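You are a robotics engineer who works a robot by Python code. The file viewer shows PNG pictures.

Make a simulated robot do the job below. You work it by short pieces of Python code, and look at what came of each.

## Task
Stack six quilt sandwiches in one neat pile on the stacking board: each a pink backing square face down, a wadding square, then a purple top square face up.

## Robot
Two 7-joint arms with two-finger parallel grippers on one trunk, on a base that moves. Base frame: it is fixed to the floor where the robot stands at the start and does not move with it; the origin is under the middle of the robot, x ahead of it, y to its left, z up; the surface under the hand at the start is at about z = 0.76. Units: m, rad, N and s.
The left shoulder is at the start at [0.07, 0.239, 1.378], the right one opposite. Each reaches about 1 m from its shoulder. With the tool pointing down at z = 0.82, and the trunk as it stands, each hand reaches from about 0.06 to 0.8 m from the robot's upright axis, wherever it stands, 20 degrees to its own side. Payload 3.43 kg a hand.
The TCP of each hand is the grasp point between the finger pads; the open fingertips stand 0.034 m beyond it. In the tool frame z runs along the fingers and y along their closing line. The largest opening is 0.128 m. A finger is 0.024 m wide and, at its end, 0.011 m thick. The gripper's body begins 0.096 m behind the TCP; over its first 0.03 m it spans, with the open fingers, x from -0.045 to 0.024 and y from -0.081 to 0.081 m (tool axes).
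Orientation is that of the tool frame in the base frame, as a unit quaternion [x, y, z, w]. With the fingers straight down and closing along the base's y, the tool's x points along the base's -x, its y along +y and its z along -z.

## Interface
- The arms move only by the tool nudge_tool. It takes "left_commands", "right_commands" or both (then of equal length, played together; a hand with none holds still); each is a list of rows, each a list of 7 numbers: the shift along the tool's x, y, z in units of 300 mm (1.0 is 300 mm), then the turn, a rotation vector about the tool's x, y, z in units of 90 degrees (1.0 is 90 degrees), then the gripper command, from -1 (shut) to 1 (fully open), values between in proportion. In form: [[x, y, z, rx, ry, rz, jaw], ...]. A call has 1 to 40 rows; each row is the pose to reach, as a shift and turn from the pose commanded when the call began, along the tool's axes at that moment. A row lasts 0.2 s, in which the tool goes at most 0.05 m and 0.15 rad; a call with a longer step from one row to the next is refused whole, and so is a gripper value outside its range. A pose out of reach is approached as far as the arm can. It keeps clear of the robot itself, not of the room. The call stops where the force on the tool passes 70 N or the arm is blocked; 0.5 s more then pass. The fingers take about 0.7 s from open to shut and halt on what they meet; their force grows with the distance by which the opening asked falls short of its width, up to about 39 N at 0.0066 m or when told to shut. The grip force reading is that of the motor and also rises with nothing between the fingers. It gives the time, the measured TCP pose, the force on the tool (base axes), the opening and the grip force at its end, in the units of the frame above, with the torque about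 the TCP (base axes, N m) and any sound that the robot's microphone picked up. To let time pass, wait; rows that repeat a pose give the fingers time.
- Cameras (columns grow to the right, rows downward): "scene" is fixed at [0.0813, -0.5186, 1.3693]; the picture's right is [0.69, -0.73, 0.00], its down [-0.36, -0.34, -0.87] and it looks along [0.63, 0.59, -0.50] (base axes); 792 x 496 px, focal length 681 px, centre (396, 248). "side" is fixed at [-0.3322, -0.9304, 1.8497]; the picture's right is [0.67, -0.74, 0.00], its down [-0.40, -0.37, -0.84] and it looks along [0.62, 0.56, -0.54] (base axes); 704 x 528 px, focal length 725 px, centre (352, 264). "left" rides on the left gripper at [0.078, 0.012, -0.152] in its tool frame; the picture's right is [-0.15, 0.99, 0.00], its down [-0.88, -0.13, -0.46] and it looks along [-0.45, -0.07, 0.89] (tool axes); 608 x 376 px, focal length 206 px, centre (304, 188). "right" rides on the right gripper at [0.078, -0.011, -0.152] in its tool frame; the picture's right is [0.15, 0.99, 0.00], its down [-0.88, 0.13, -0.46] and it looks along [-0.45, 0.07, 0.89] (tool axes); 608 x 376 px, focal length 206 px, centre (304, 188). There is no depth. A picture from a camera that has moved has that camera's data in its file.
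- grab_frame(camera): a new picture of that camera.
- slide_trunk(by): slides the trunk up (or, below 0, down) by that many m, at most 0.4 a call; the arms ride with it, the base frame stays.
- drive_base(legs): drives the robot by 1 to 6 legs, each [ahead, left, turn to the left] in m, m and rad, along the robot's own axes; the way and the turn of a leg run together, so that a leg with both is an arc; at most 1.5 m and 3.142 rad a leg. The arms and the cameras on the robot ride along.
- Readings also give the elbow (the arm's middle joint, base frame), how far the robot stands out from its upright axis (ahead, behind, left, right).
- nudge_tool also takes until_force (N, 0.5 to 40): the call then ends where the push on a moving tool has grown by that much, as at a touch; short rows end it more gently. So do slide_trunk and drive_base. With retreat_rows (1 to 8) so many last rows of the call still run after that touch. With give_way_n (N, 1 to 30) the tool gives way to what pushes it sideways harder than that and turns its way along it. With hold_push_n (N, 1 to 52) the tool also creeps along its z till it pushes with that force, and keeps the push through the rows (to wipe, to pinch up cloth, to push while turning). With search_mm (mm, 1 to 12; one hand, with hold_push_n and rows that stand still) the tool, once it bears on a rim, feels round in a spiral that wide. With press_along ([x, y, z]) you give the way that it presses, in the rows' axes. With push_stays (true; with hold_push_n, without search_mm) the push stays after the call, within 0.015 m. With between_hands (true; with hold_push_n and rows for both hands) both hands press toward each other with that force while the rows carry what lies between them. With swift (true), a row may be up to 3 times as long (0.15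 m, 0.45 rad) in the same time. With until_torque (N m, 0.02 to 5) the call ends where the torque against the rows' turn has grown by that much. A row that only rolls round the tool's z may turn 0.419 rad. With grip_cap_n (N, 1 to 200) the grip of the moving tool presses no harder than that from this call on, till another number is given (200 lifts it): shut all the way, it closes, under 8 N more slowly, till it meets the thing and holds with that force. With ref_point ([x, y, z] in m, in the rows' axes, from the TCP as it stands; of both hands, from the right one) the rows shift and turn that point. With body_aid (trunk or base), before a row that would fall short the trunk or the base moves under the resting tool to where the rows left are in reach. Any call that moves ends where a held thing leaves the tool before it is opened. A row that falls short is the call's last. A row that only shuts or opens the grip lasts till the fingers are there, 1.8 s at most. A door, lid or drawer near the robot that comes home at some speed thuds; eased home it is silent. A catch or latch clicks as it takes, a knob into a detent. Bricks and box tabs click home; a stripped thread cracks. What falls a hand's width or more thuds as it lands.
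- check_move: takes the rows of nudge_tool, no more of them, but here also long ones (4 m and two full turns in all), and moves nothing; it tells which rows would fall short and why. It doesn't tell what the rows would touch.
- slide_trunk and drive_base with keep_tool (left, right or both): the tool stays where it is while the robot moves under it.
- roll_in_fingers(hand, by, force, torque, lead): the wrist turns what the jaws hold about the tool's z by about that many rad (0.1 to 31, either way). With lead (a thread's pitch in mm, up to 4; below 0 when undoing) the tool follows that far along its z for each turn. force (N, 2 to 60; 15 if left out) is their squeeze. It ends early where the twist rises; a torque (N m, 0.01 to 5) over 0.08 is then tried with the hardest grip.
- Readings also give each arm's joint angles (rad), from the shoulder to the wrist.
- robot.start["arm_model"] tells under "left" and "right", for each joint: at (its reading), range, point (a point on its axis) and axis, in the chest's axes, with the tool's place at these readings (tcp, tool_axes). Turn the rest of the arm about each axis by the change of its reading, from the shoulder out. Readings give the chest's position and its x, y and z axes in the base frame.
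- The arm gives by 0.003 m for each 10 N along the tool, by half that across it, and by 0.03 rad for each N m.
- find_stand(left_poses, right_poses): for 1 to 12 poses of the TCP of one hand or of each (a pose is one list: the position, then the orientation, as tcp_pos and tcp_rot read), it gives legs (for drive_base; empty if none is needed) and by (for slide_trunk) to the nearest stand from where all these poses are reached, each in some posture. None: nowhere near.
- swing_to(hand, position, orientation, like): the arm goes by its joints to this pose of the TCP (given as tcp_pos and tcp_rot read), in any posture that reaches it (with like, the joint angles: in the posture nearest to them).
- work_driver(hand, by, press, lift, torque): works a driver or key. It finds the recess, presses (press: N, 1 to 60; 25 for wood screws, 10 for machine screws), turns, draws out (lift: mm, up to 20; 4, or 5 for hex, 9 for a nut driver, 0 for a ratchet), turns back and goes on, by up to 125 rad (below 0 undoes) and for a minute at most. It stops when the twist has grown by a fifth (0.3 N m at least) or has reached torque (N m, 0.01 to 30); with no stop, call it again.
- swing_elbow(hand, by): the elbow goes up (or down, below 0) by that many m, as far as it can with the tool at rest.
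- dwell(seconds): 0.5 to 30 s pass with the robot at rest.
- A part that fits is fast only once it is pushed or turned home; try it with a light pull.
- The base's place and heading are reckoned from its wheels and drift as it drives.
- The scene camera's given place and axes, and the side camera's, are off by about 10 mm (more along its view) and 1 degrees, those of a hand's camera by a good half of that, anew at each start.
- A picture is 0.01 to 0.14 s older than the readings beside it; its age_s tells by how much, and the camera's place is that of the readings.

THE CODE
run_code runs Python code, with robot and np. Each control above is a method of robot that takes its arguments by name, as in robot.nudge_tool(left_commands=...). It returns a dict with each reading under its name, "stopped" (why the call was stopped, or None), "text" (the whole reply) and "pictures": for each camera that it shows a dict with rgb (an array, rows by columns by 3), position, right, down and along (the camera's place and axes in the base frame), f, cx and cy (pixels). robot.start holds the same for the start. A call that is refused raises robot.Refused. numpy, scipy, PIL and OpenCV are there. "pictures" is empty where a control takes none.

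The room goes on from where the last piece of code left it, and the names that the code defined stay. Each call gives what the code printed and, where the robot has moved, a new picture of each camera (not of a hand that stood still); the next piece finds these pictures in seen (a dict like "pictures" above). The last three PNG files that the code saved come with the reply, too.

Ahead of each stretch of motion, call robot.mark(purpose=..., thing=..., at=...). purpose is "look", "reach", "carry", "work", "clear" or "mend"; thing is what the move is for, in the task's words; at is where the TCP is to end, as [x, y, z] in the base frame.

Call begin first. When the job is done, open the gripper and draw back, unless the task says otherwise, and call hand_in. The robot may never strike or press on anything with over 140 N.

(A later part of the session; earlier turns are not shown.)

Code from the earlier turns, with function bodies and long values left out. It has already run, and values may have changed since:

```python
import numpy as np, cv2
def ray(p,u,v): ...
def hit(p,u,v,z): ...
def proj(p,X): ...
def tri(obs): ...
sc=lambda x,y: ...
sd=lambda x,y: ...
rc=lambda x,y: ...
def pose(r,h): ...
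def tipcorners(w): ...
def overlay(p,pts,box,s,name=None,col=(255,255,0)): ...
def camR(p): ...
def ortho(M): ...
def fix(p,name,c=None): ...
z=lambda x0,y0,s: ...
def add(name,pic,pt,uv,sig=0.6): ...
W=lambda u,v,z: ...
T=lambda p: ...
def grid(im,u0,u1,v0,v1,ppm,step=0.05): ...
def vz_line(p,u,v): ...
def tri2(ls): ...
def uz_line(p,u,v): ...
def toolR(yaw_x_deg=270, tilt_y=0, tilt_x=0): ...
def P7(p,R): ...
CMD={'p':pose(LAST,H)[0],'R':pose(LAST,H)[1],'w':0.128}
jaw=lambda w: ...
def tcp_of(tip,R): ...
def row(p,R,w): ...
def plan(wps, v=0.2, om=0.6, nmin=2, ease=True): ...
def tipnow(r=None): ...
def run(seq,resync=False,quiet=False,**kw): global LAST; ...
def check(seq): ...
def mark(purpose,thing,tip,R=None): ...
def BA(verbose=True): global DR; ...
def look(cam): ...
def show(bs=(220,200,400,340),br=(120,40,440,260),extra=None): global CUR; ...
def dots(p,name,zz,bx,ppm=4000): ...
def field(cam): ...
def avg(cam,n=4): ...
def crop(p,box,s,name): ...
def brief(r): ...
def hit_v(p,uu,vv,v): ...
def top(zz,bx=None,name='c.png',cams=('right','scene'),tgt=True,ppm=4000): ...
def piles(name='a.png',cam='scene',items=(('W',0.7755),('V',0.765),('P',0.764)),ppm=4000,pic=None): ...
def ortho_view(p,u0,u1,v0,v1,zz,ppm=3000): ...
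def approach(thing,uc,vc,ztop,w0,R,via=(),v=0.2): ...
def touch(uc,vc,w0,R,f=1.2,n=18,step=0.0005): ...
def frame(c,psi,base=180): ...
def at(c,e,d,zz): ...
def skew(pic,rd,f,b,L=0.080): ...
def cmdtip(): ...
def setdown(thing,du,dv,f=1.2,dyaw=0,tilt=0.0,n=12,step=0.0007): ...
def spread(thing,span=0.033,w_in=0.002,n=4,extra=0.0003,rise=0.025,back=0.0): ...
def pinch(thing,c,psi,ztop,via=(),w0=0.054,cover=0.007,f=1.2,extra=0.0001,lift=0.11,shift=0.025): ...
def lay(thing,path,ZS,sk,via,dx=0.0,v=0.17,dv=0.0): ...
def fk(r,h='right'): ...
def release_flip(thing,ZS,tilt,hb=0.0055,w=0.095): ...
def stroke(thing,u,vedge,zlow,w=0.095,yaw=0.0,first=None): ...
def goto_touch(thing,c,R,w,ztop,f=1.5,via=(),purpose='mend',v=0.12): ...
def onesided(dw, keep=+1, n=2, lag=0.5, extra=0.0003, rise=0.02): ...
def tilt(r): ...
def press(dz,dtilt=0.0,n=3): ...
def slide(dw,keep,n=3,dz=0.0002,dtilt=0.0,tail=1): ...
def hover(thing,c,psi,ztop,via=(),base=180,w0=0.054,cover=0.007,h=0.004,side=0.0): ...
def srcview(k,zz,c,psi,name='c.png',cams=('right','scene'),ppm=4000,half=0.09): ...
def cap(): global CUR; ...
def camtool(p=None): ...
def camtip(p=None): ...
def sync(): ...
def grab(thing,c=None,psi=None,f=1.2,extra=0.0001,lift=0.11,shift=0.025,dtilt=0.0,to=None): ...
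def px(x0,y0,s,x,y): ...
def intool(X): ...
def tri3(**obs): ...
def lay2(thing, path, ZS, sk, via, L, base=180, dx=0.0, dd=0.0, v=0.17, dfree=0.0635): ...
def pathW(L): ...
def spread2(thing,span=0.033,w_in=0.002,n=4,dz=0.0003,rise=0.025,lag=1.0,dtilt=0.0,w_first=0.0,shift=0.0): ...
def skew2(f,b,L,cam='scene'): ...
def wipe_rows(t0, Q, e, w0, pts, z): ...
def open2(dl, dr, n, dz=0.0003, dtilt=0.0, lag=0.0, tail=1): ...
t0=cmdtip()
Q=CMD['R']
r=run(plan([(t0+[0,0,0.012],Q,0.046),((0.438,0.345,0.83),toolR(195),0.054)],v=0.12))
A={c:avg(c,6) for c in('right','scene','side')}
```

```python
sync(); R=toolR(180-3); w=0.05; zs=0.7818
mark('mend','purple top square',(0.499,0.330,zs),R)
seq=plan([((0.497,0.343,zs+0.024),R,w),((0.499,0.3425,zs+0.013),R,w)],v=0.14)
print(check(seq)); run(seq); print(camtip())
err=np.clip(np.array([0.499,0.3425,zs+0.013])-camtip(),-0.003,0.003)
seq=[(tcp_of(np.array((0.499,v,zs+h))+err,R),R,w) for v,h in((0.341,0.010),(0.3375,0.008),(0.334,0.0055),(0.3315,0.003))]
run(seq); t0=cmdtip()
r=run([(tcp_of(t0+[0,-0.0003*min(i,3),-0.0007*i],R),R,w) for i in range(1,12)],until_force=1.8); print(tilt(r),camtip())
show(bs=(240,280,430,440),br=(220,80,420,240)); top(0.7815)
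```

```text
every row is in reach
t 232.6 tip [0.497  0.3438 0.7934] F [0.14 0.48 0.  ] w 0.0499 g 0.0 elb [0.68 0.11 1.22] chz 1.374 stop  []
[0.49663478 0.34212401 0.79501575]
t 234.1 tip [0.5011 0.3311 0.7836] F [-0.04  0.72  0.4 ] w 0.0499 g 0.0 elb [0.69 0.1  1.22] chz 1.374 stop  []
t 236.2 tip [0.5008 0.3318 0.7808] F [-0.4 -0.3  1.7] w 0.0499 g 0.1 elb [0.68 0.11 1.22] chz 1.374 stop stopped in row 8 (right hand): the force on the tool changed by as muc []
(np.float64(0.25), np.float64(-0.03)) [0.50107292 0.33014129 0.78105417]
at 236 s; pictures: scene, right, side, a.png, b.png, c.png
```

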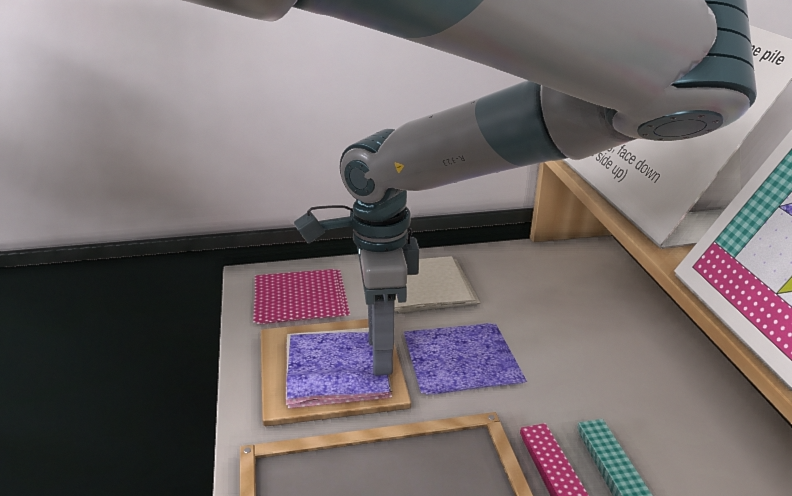

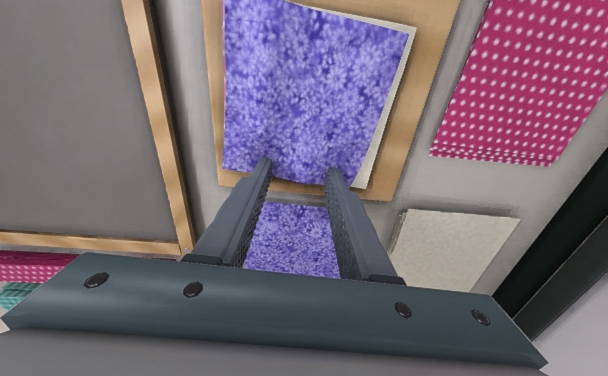

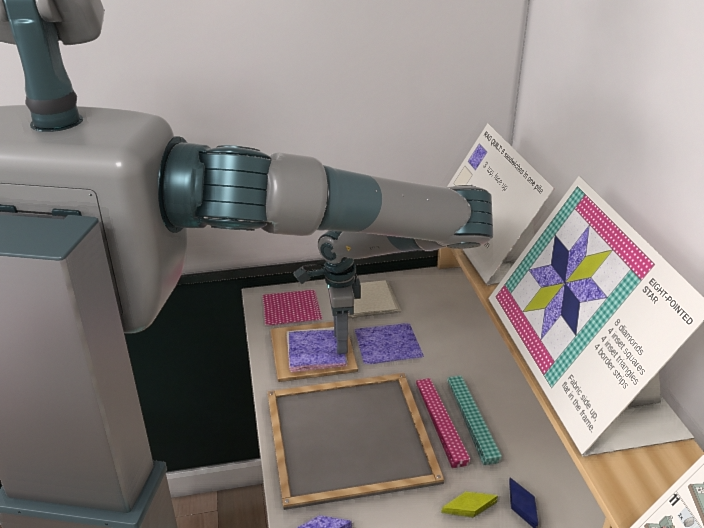

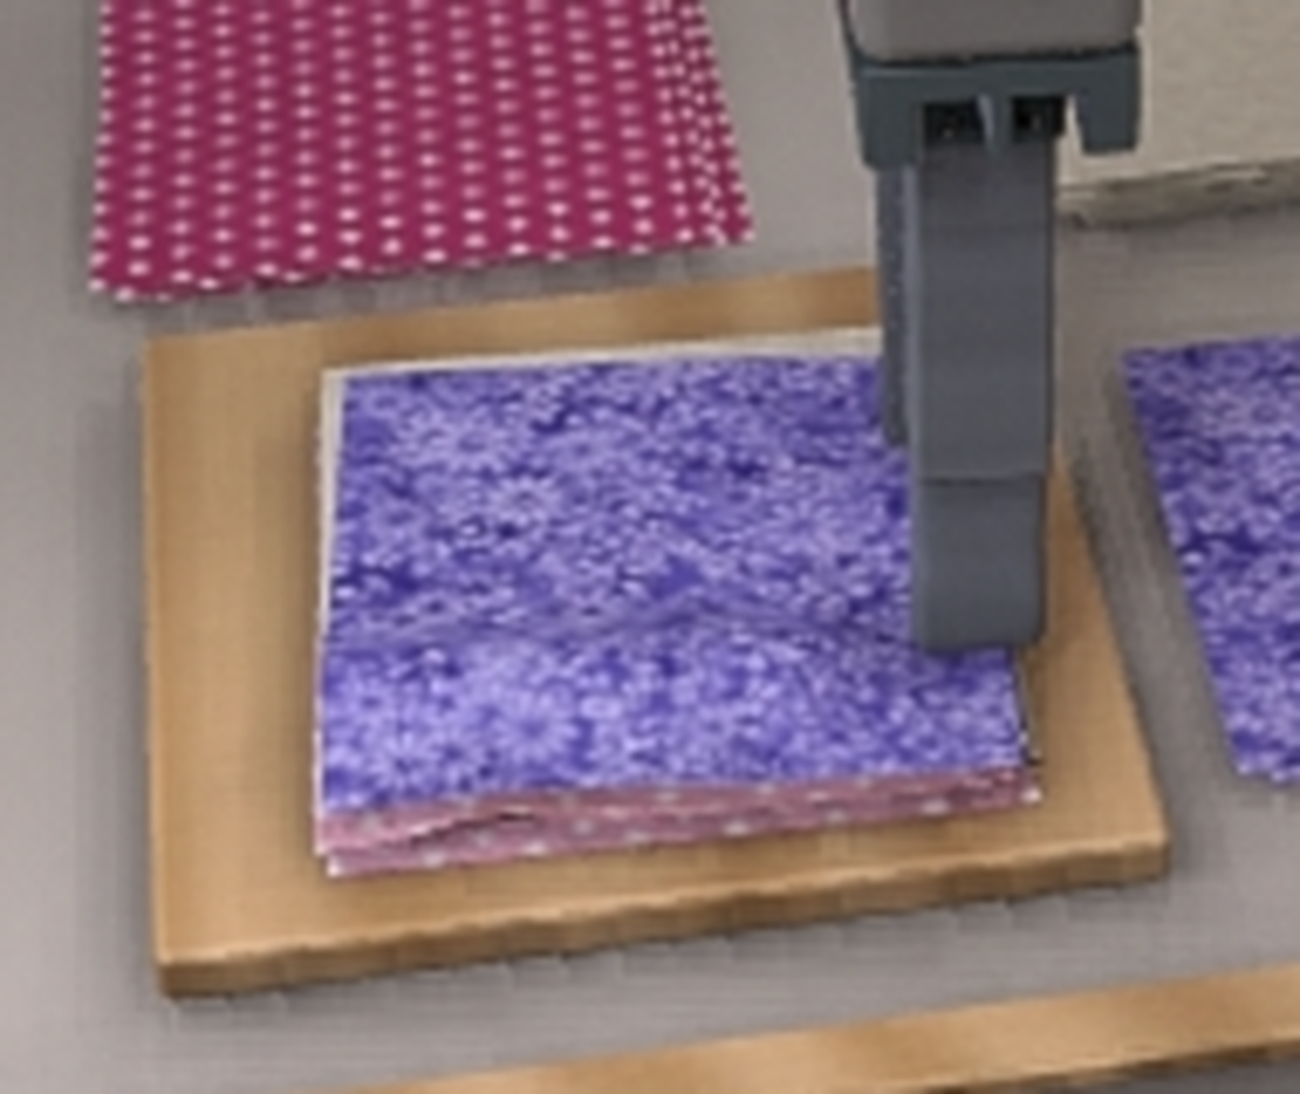

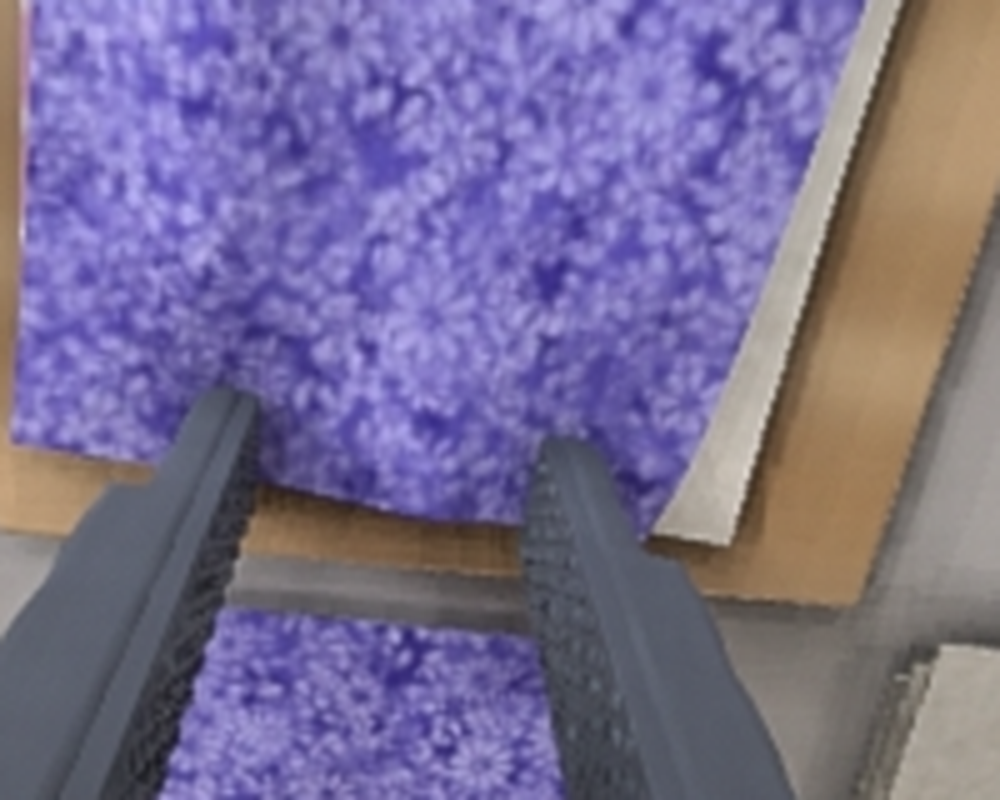

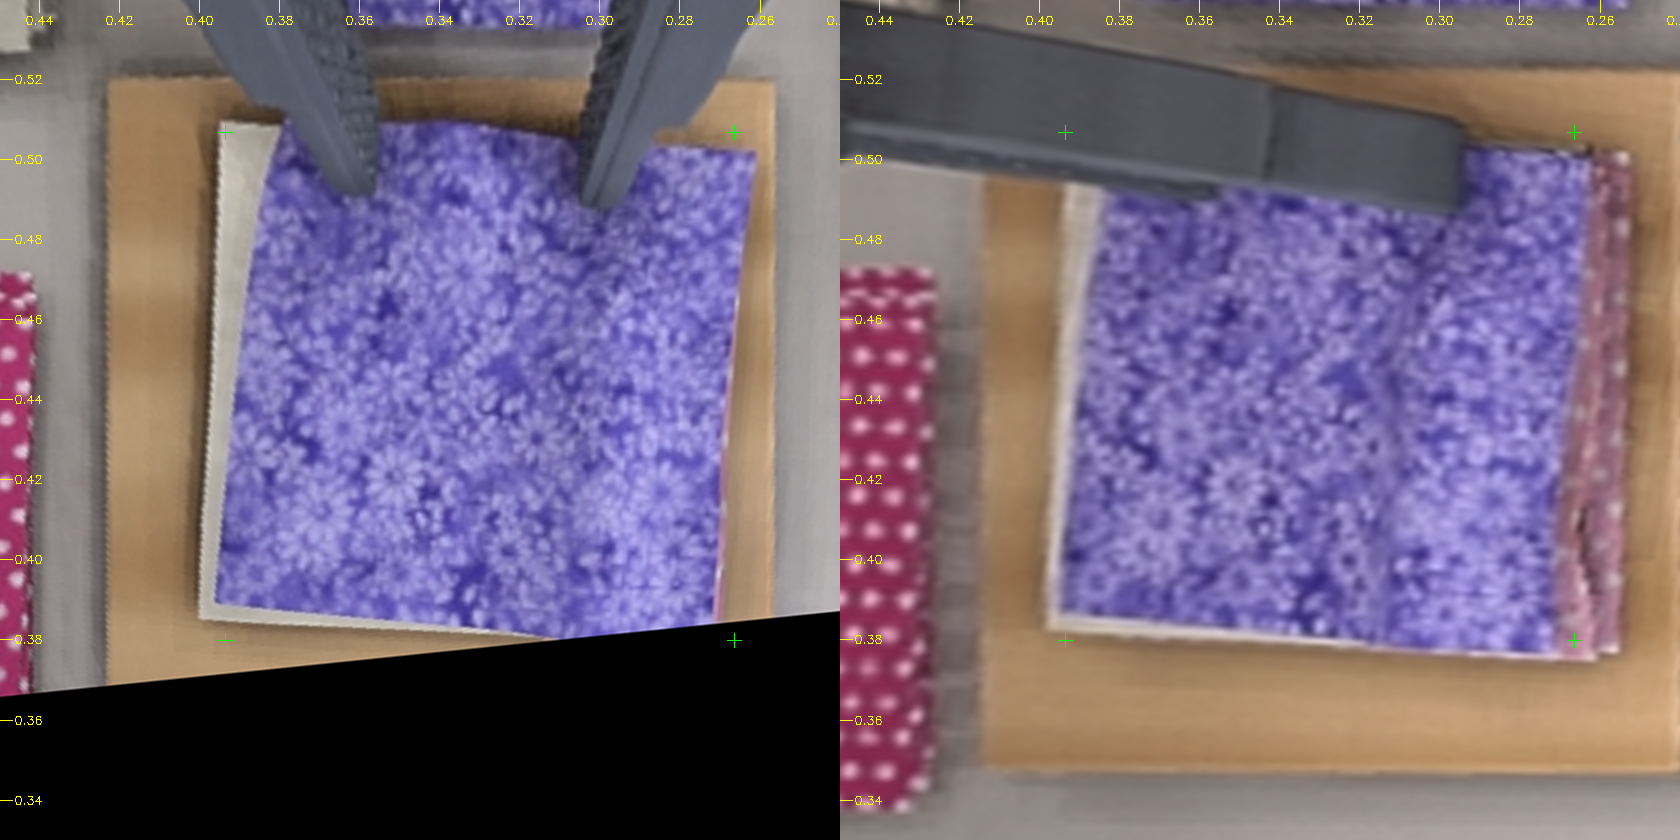

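```python
mark('mend','purple top square',cmdtip()+[0,0.005,0])
r=run(open2(0.0105,-0.0012,3,dz=0.0002,dtilt=0.0,lag=0.0,tail=2)); print(tilt(r),camtip())
show(bs=(240,280,430,440),br=(220,80,420,240)); top(0.7815)
```

```text
t 237.5 tip [0.499  0.3386 0.7806] F [ 0.42 -0.56  1.3 ] w 0.0596 g 0.0 elb [0.68 0.11 1.22] chz 1.374 stop  []
(np.float64(-0.22), np.float64(-0.08)) [0.50008218 0.3367063  0.78222582]
at 238 s; pictures: scene, right, side, a.png, b.png, c.png
```

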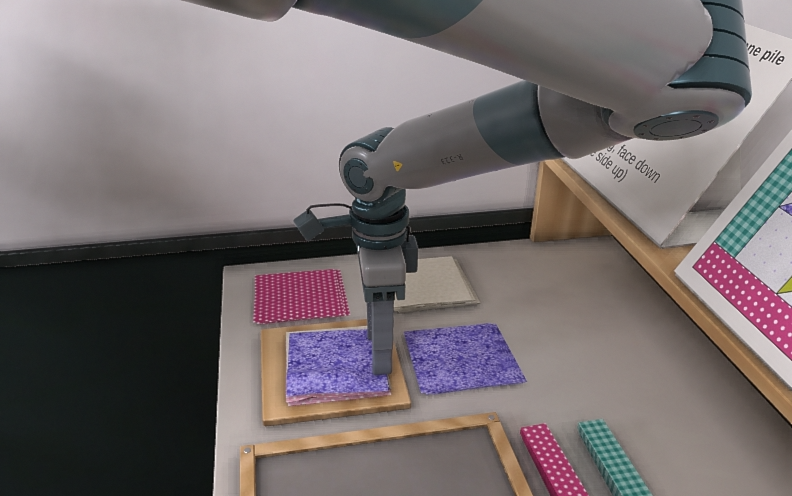

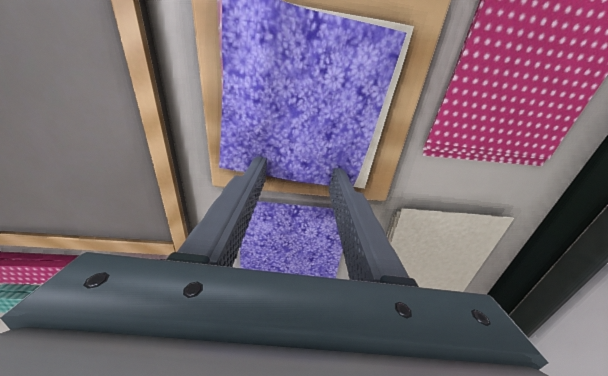

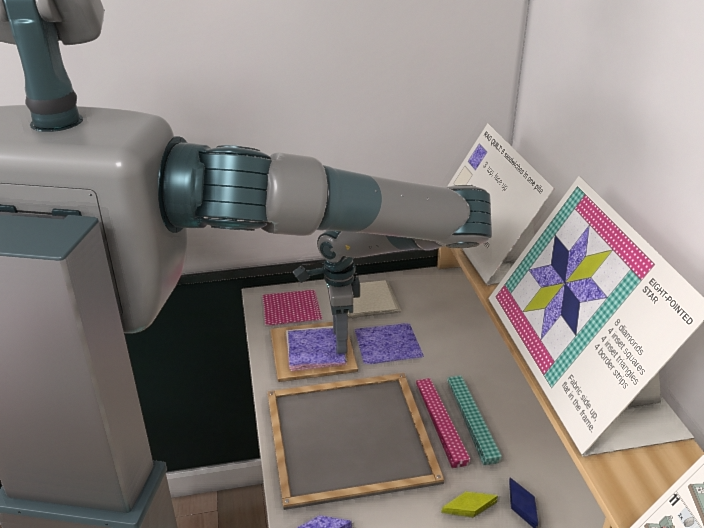

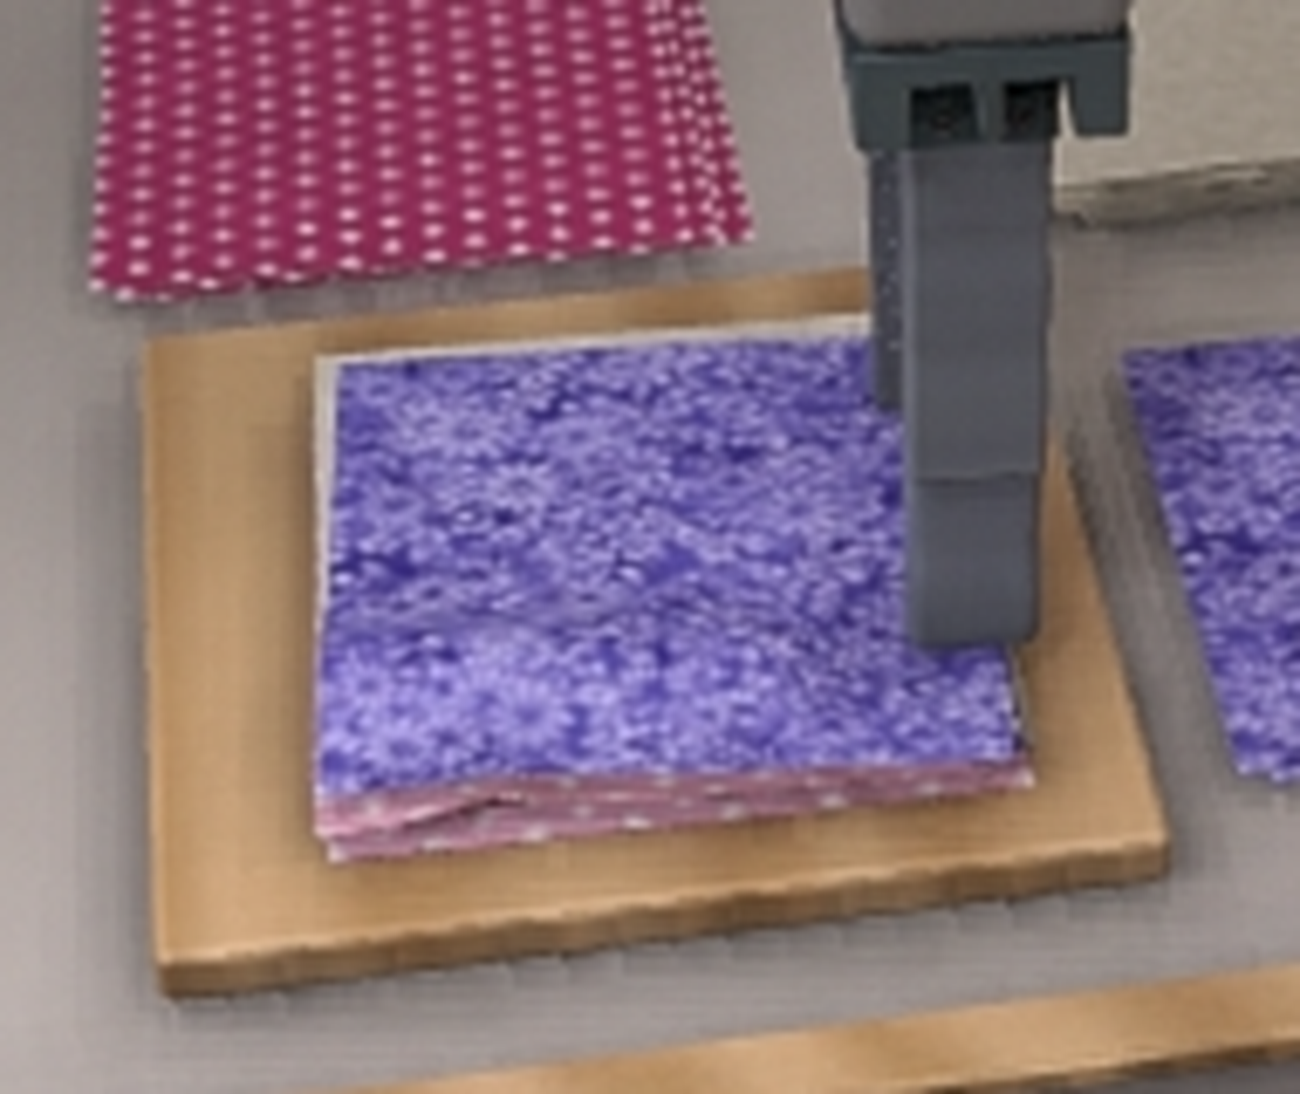

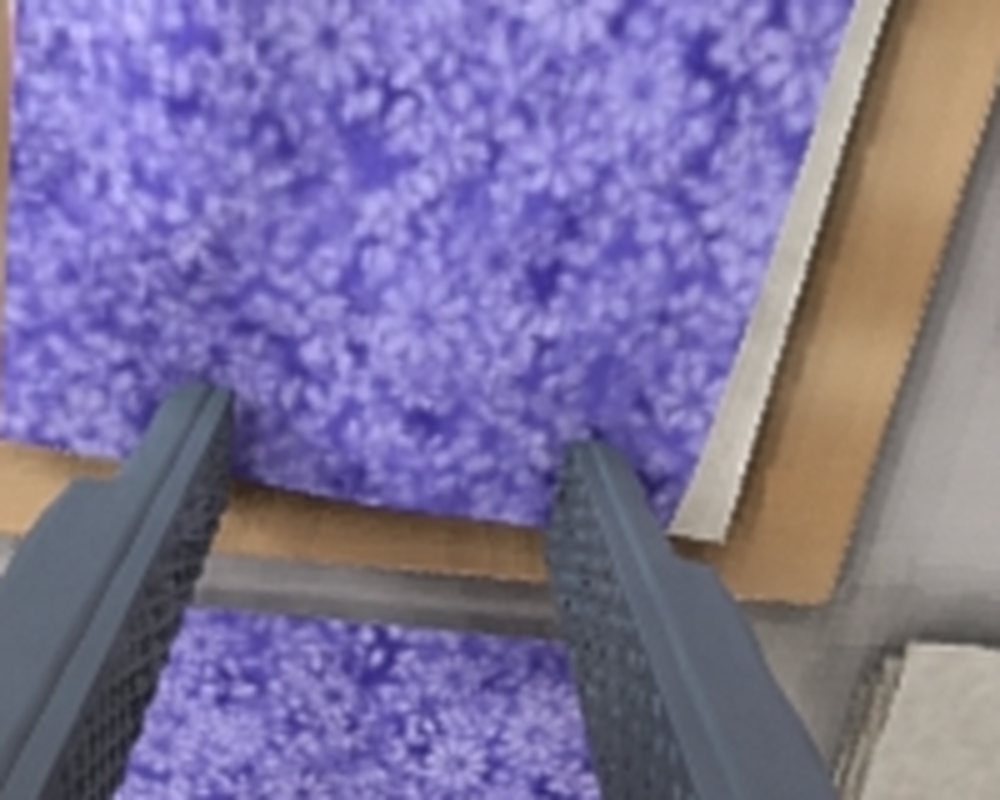

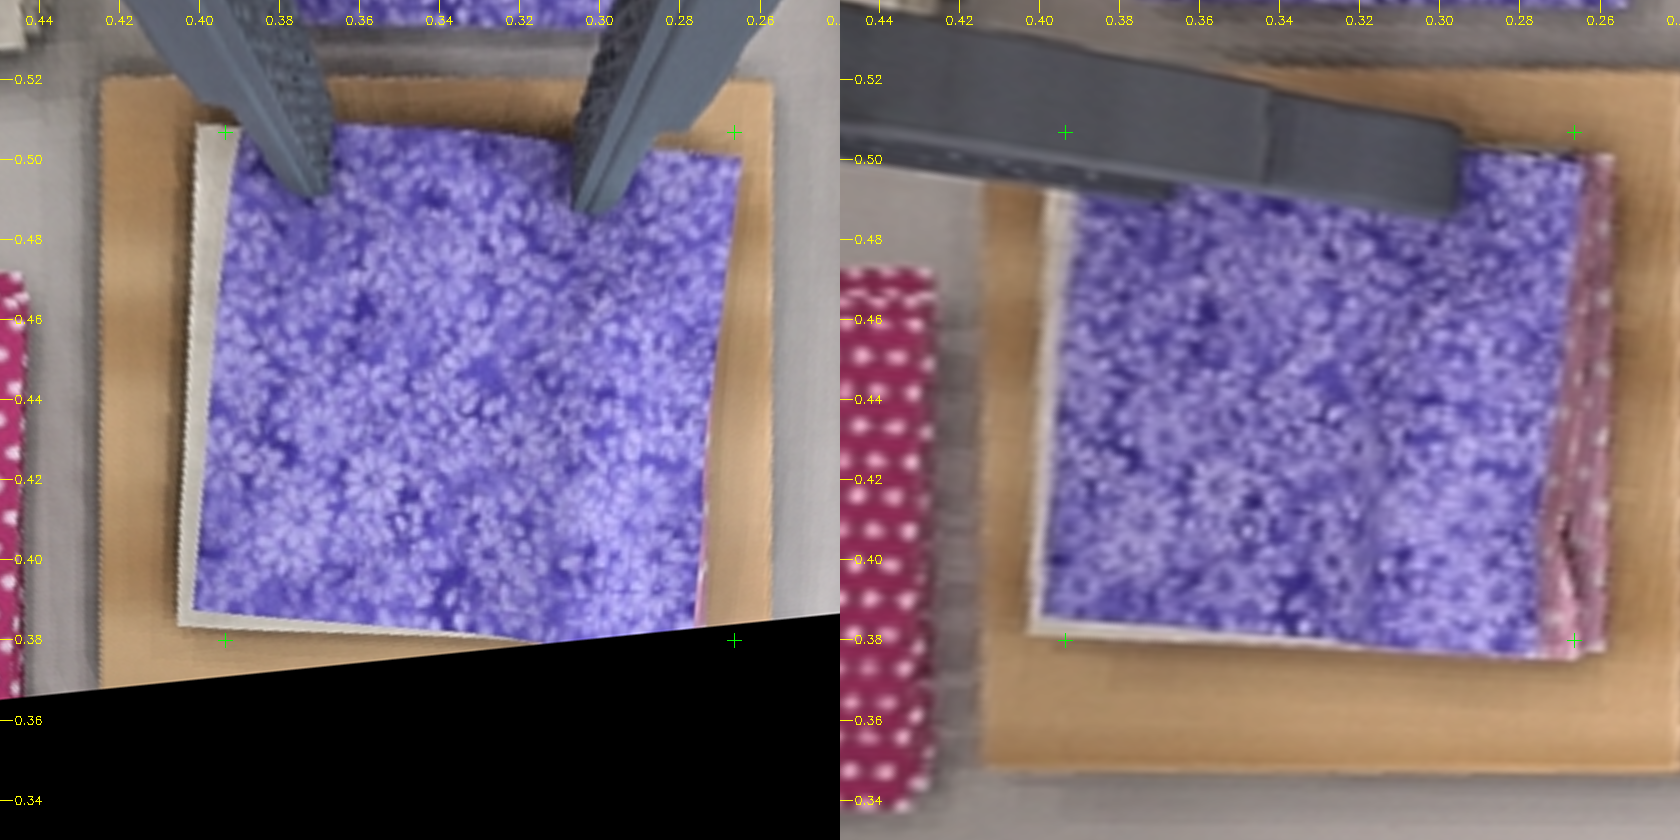

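```python
UC,VC,PSI=0.4435,0.335,-2.8
t0=camtip()
hover('pink backing square',(0.402,0.5195),-1.0,0.7638,via=[(t0+[0,0.001,0.016],toolR(178)),((0.475,0.42,0.815),toolR(222))],base=270)
print(camtip().round(4))
cap(); srcview('P',0.763,(0.402,0.5195),-1.0); top(0.7815,name='b.png',cams=('scene','right'))
```

```text
t 241.7 tip [0.4329 0.5166 0.7685] F [-0.38  0.84 -0.4 ] w 0.0538 g 0.0 elb [0.58 0.27 1.22] chz 1.3707 stop  []
aim [0.4315 0.519  0.7638] tilt (np.float64(0.05), np.float64(-0.15))
[0.4322 0.518  0.7692]
at 242 s; pictures: scene, right, side, c.png, b.png
```

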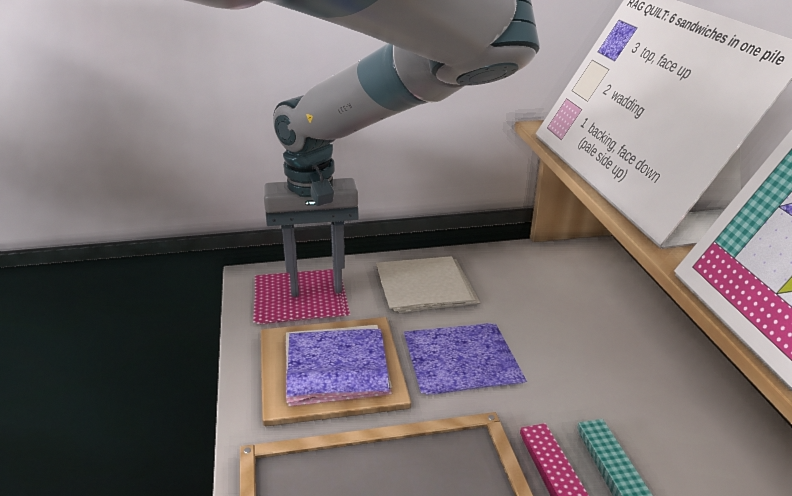

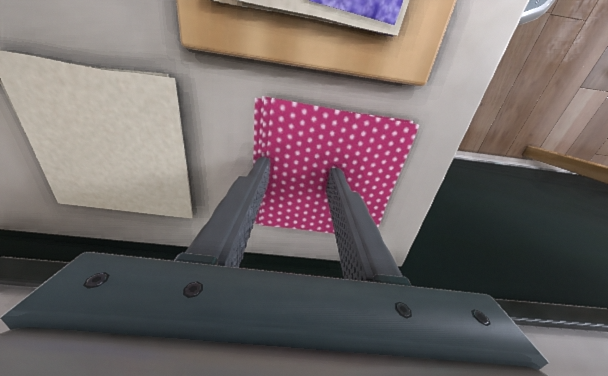

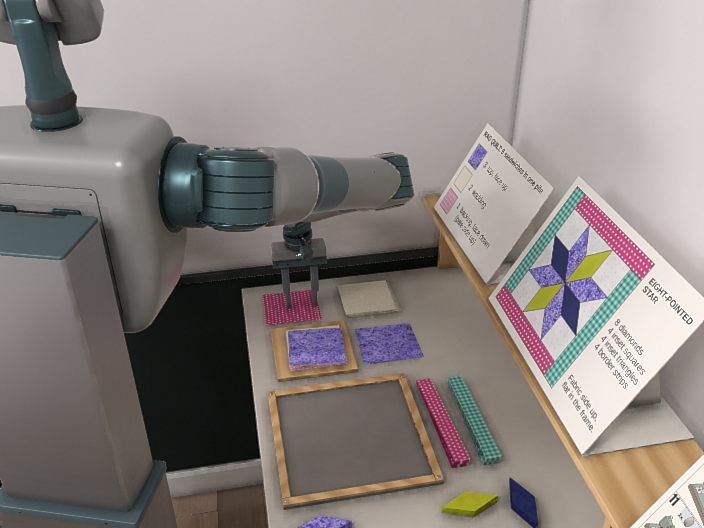

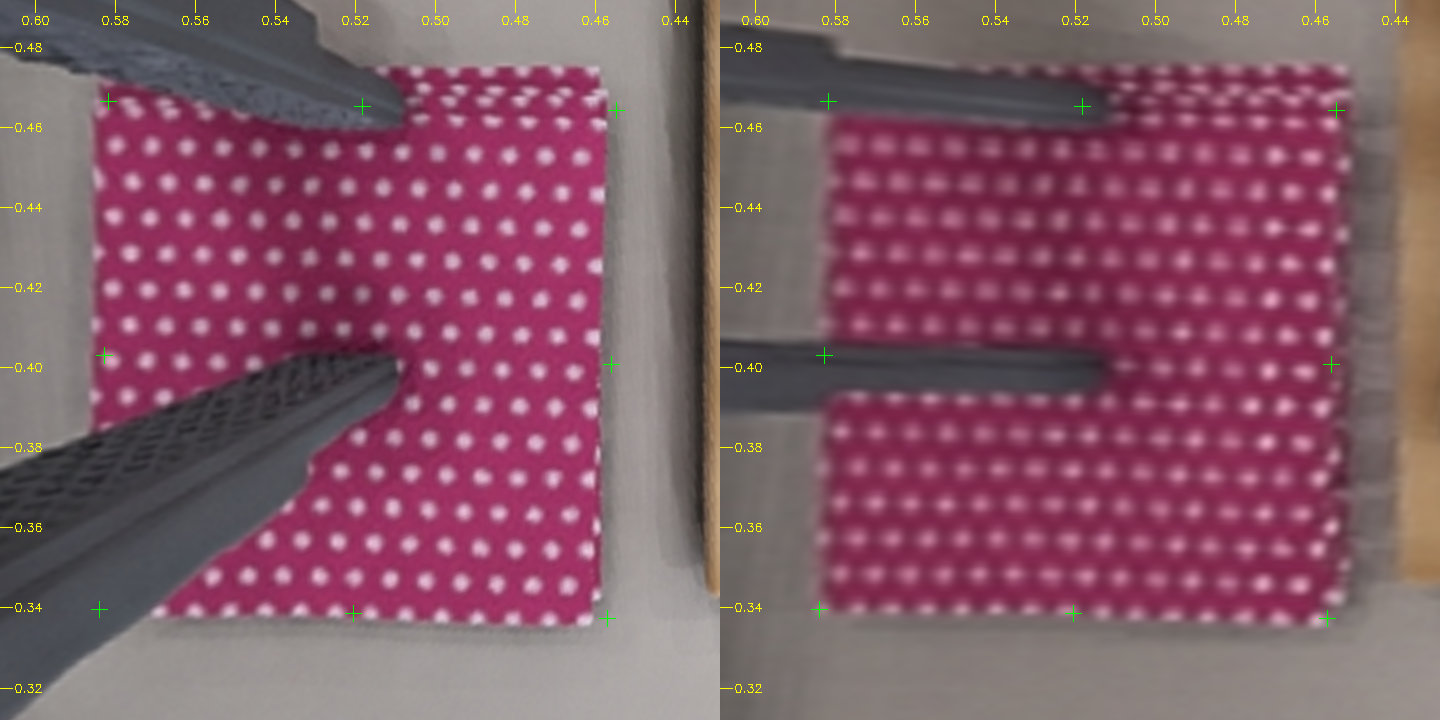

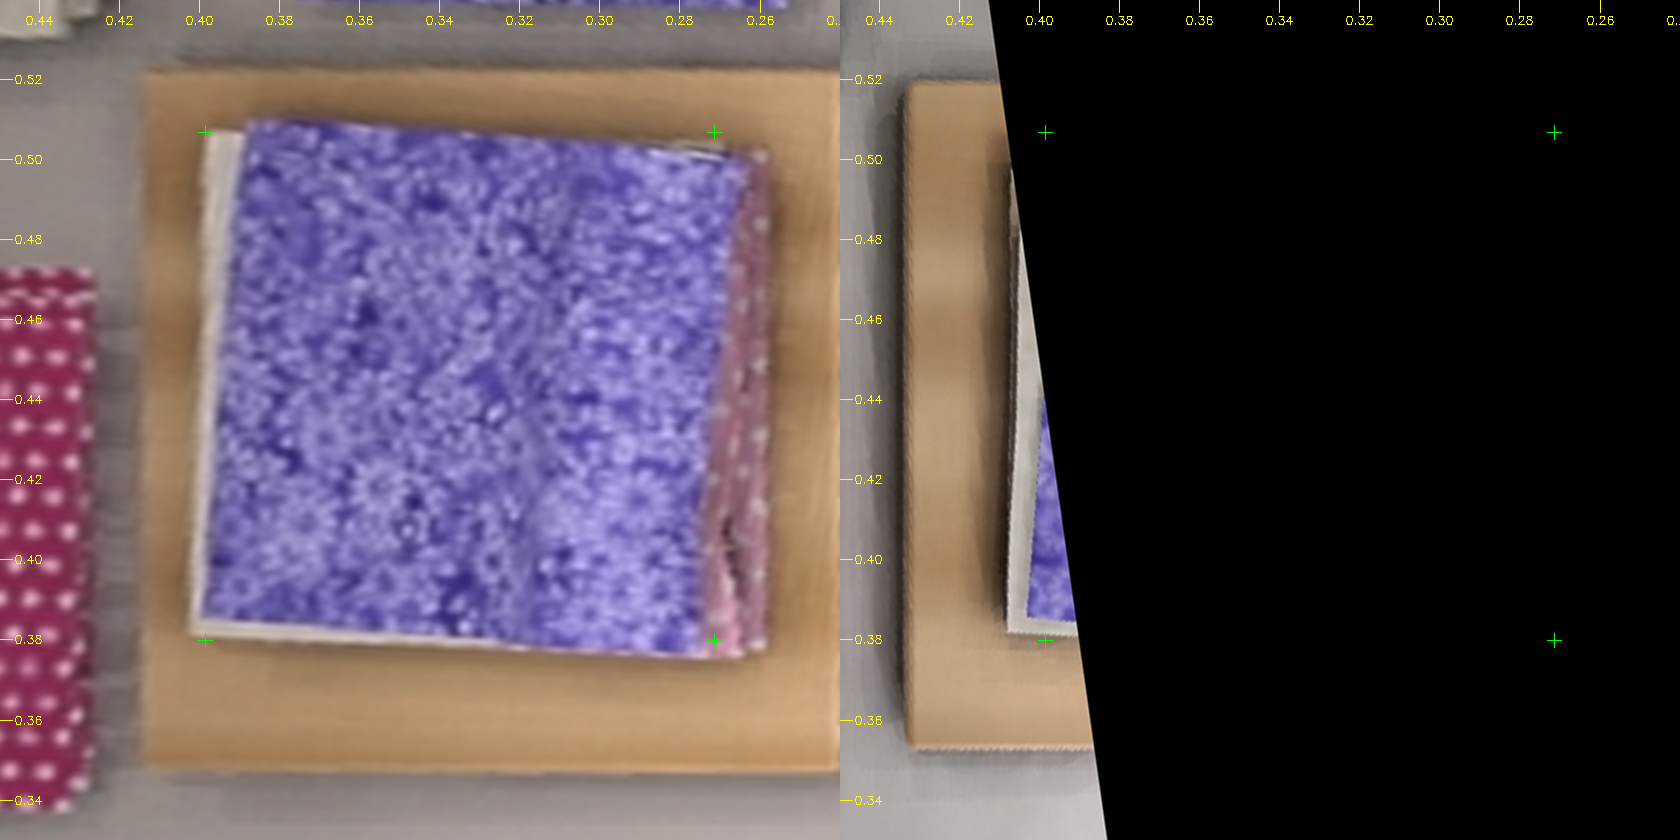

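```python
ok=grab('pink backing square',c=(0.4003,0.522),psi=-1.3,lift=0.118,shift=0.025)
cap(); crop(CUR['scene'],(215,180,395,340),7,'a.png'); crop(CUR['right'],(180,60,420,260),5,'b.png'); crop(CUR['side'],(235,220,355,340),8,'c.png')
```

```text
t 243.6 tip [0.4299 0.5201 0.7647] F [ 0.02 -0.36  1.1 ] w 0.0538 g 0.1 elb [0.58 0.27 1.21] chz 1.3707 stop stopped in row 7 (right hand): the force on the tool changed by as muc []
tilt (np.float64(0.05), np.float64(-0.15))
t 245.2 tip [0.4301 0.52   0.7647] F [-0.12  1.16  0.6 ] w 0.0021 g 39.1 elb [0.58 0.27 1.21] chz 1.3707 stop  []
t 246.7 tip [0.4057 0.5224 0.882 ] F [-0.08 -0.56 -0.9 ] w 0.0021 g 39.4 elb [0.6  0.27 1.28] chz 1.3707 stop  []
at 247 s; pictures: scene, right, side, a.png, b.png, c.png
```

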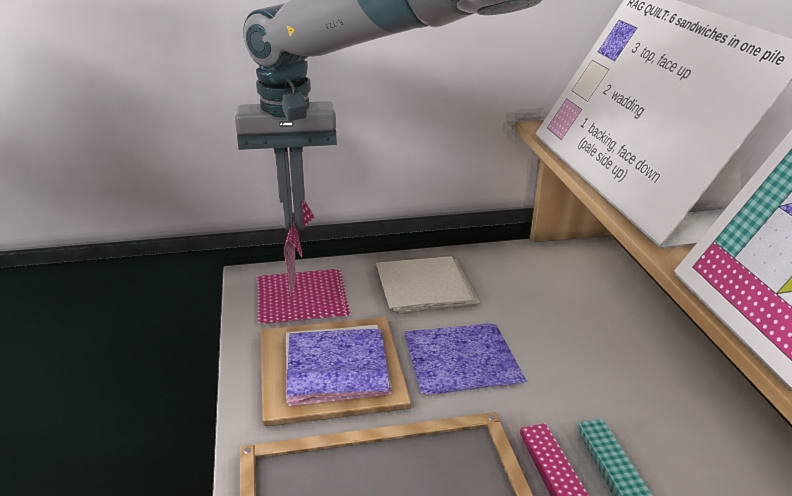

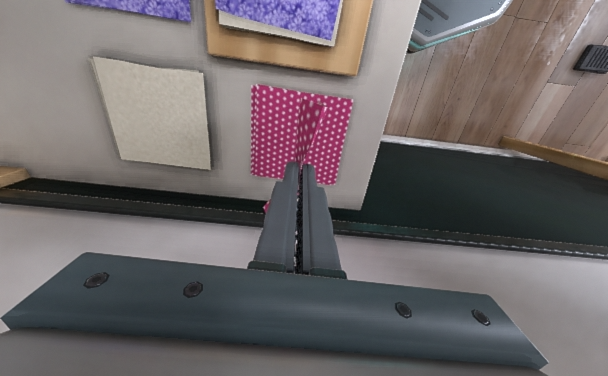

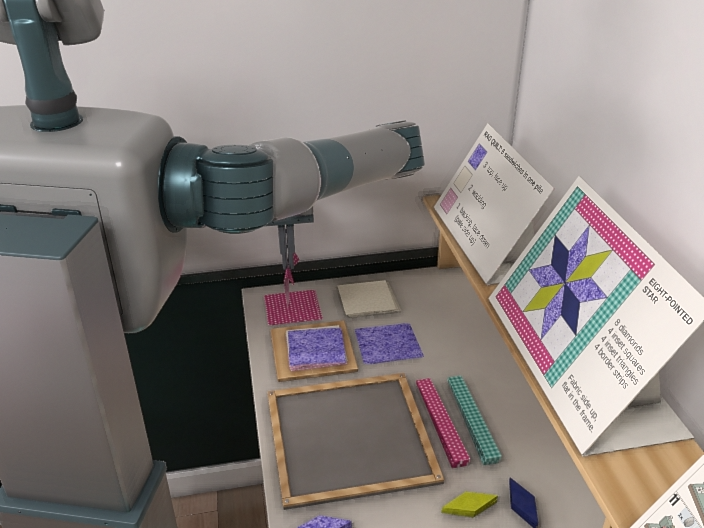

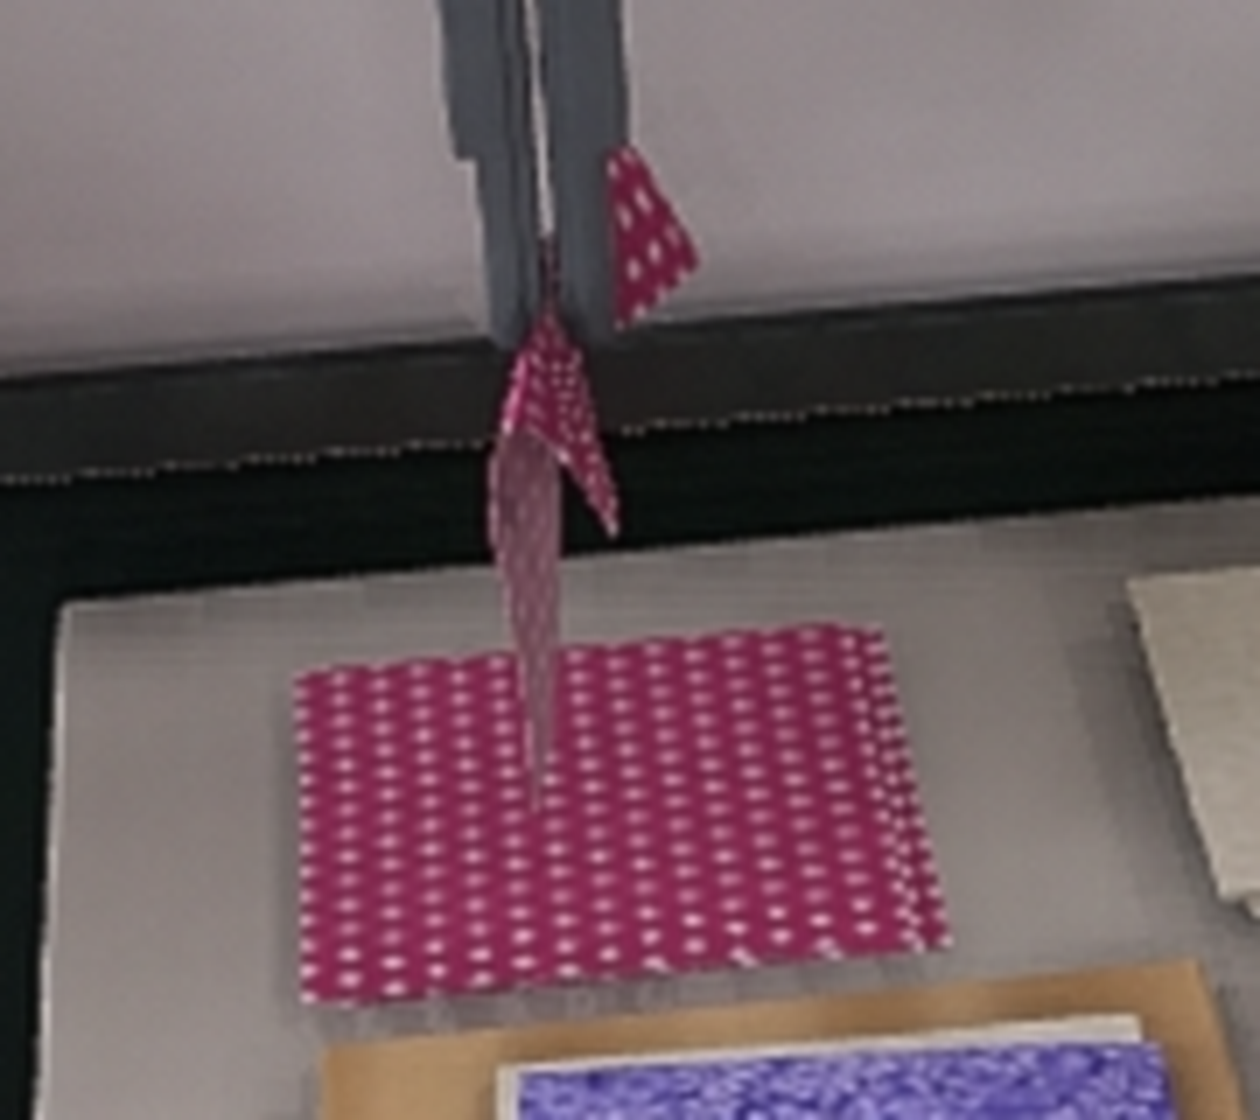

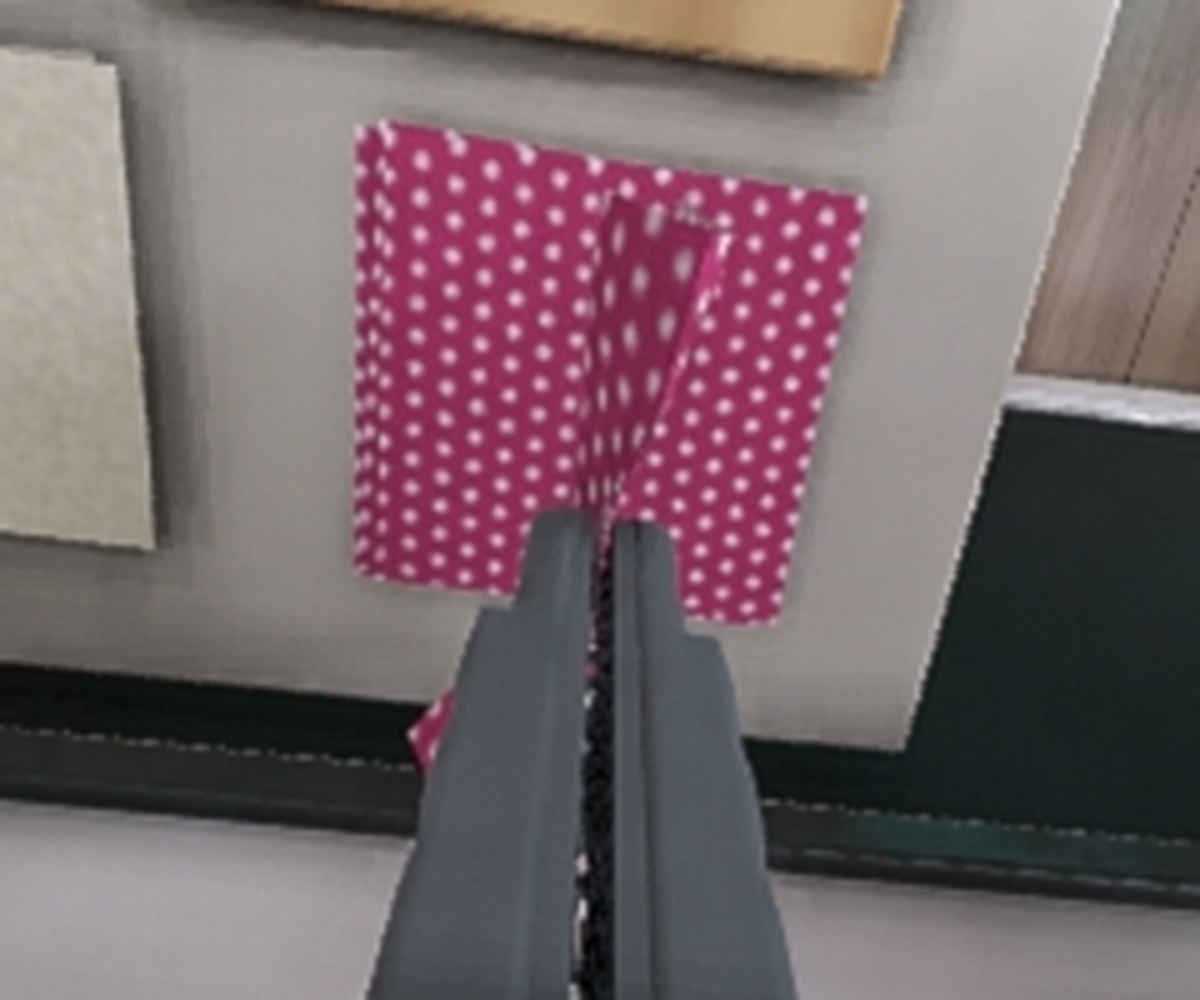

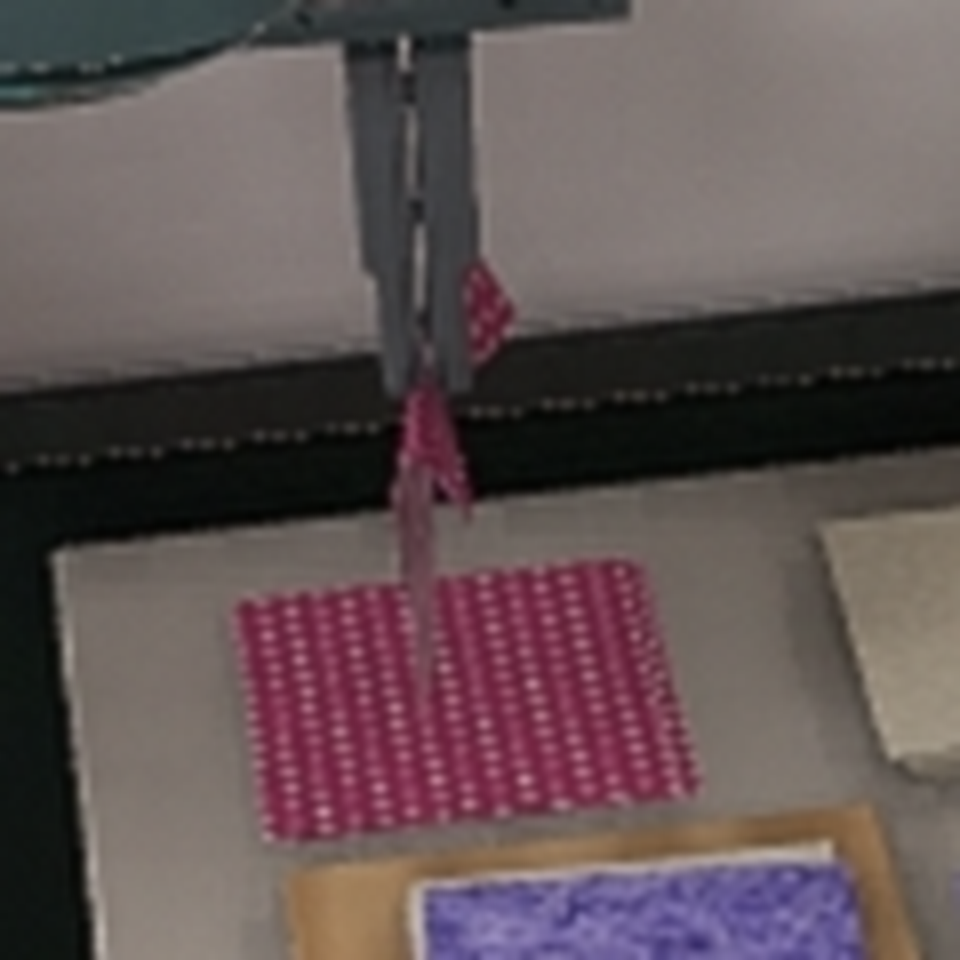

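```python
def oncone(uv,L,cam='scene'):
    Sc=fix(CUR[cam],cam); a,Rr=camtool(CUR['right']); tip=a+0.034*Rr[:,2]
    d=ray(Sc,*uv); ts=np.linspace(0.5,1.9,14001); Lc=(Sc['position']+ts[:,None]*d-tip)@Rr
    for x in(0.055,0.06,0.0635,0.067,0.072):
        q=Lc[np.argmin(np.abs(Lc[:,0]-x))]; r=np.hypot(q[1],q[2]); LL=np.sqrt(q@q-0.0635**2)
        print(q.round(4),'L',LL.round(4),'skew',np.degrees(np.arctan2(q[0],r)-np.arctan2(0.0635,LL)).round(1))
oncone(px(215,180,7,536,814),0.08)
crop(avg('right',5),(290,85,340,125),22,'a.png')
```

```text
[0.055  0.0125 0.0872] L 0.0822 skew -5.7
[0.06   0.0123 0.0839] L 0.0822 skew -2.4
[0.0635 0.0123 0.0815] L 0.0824 skew 0.0
[0.067  0.0122 0.0791] L 0.0829 skew 2.5
[0.072  0.0121 0.0758] L 0.0839 skew 6.0
at 248 s; pictures: a.png
```

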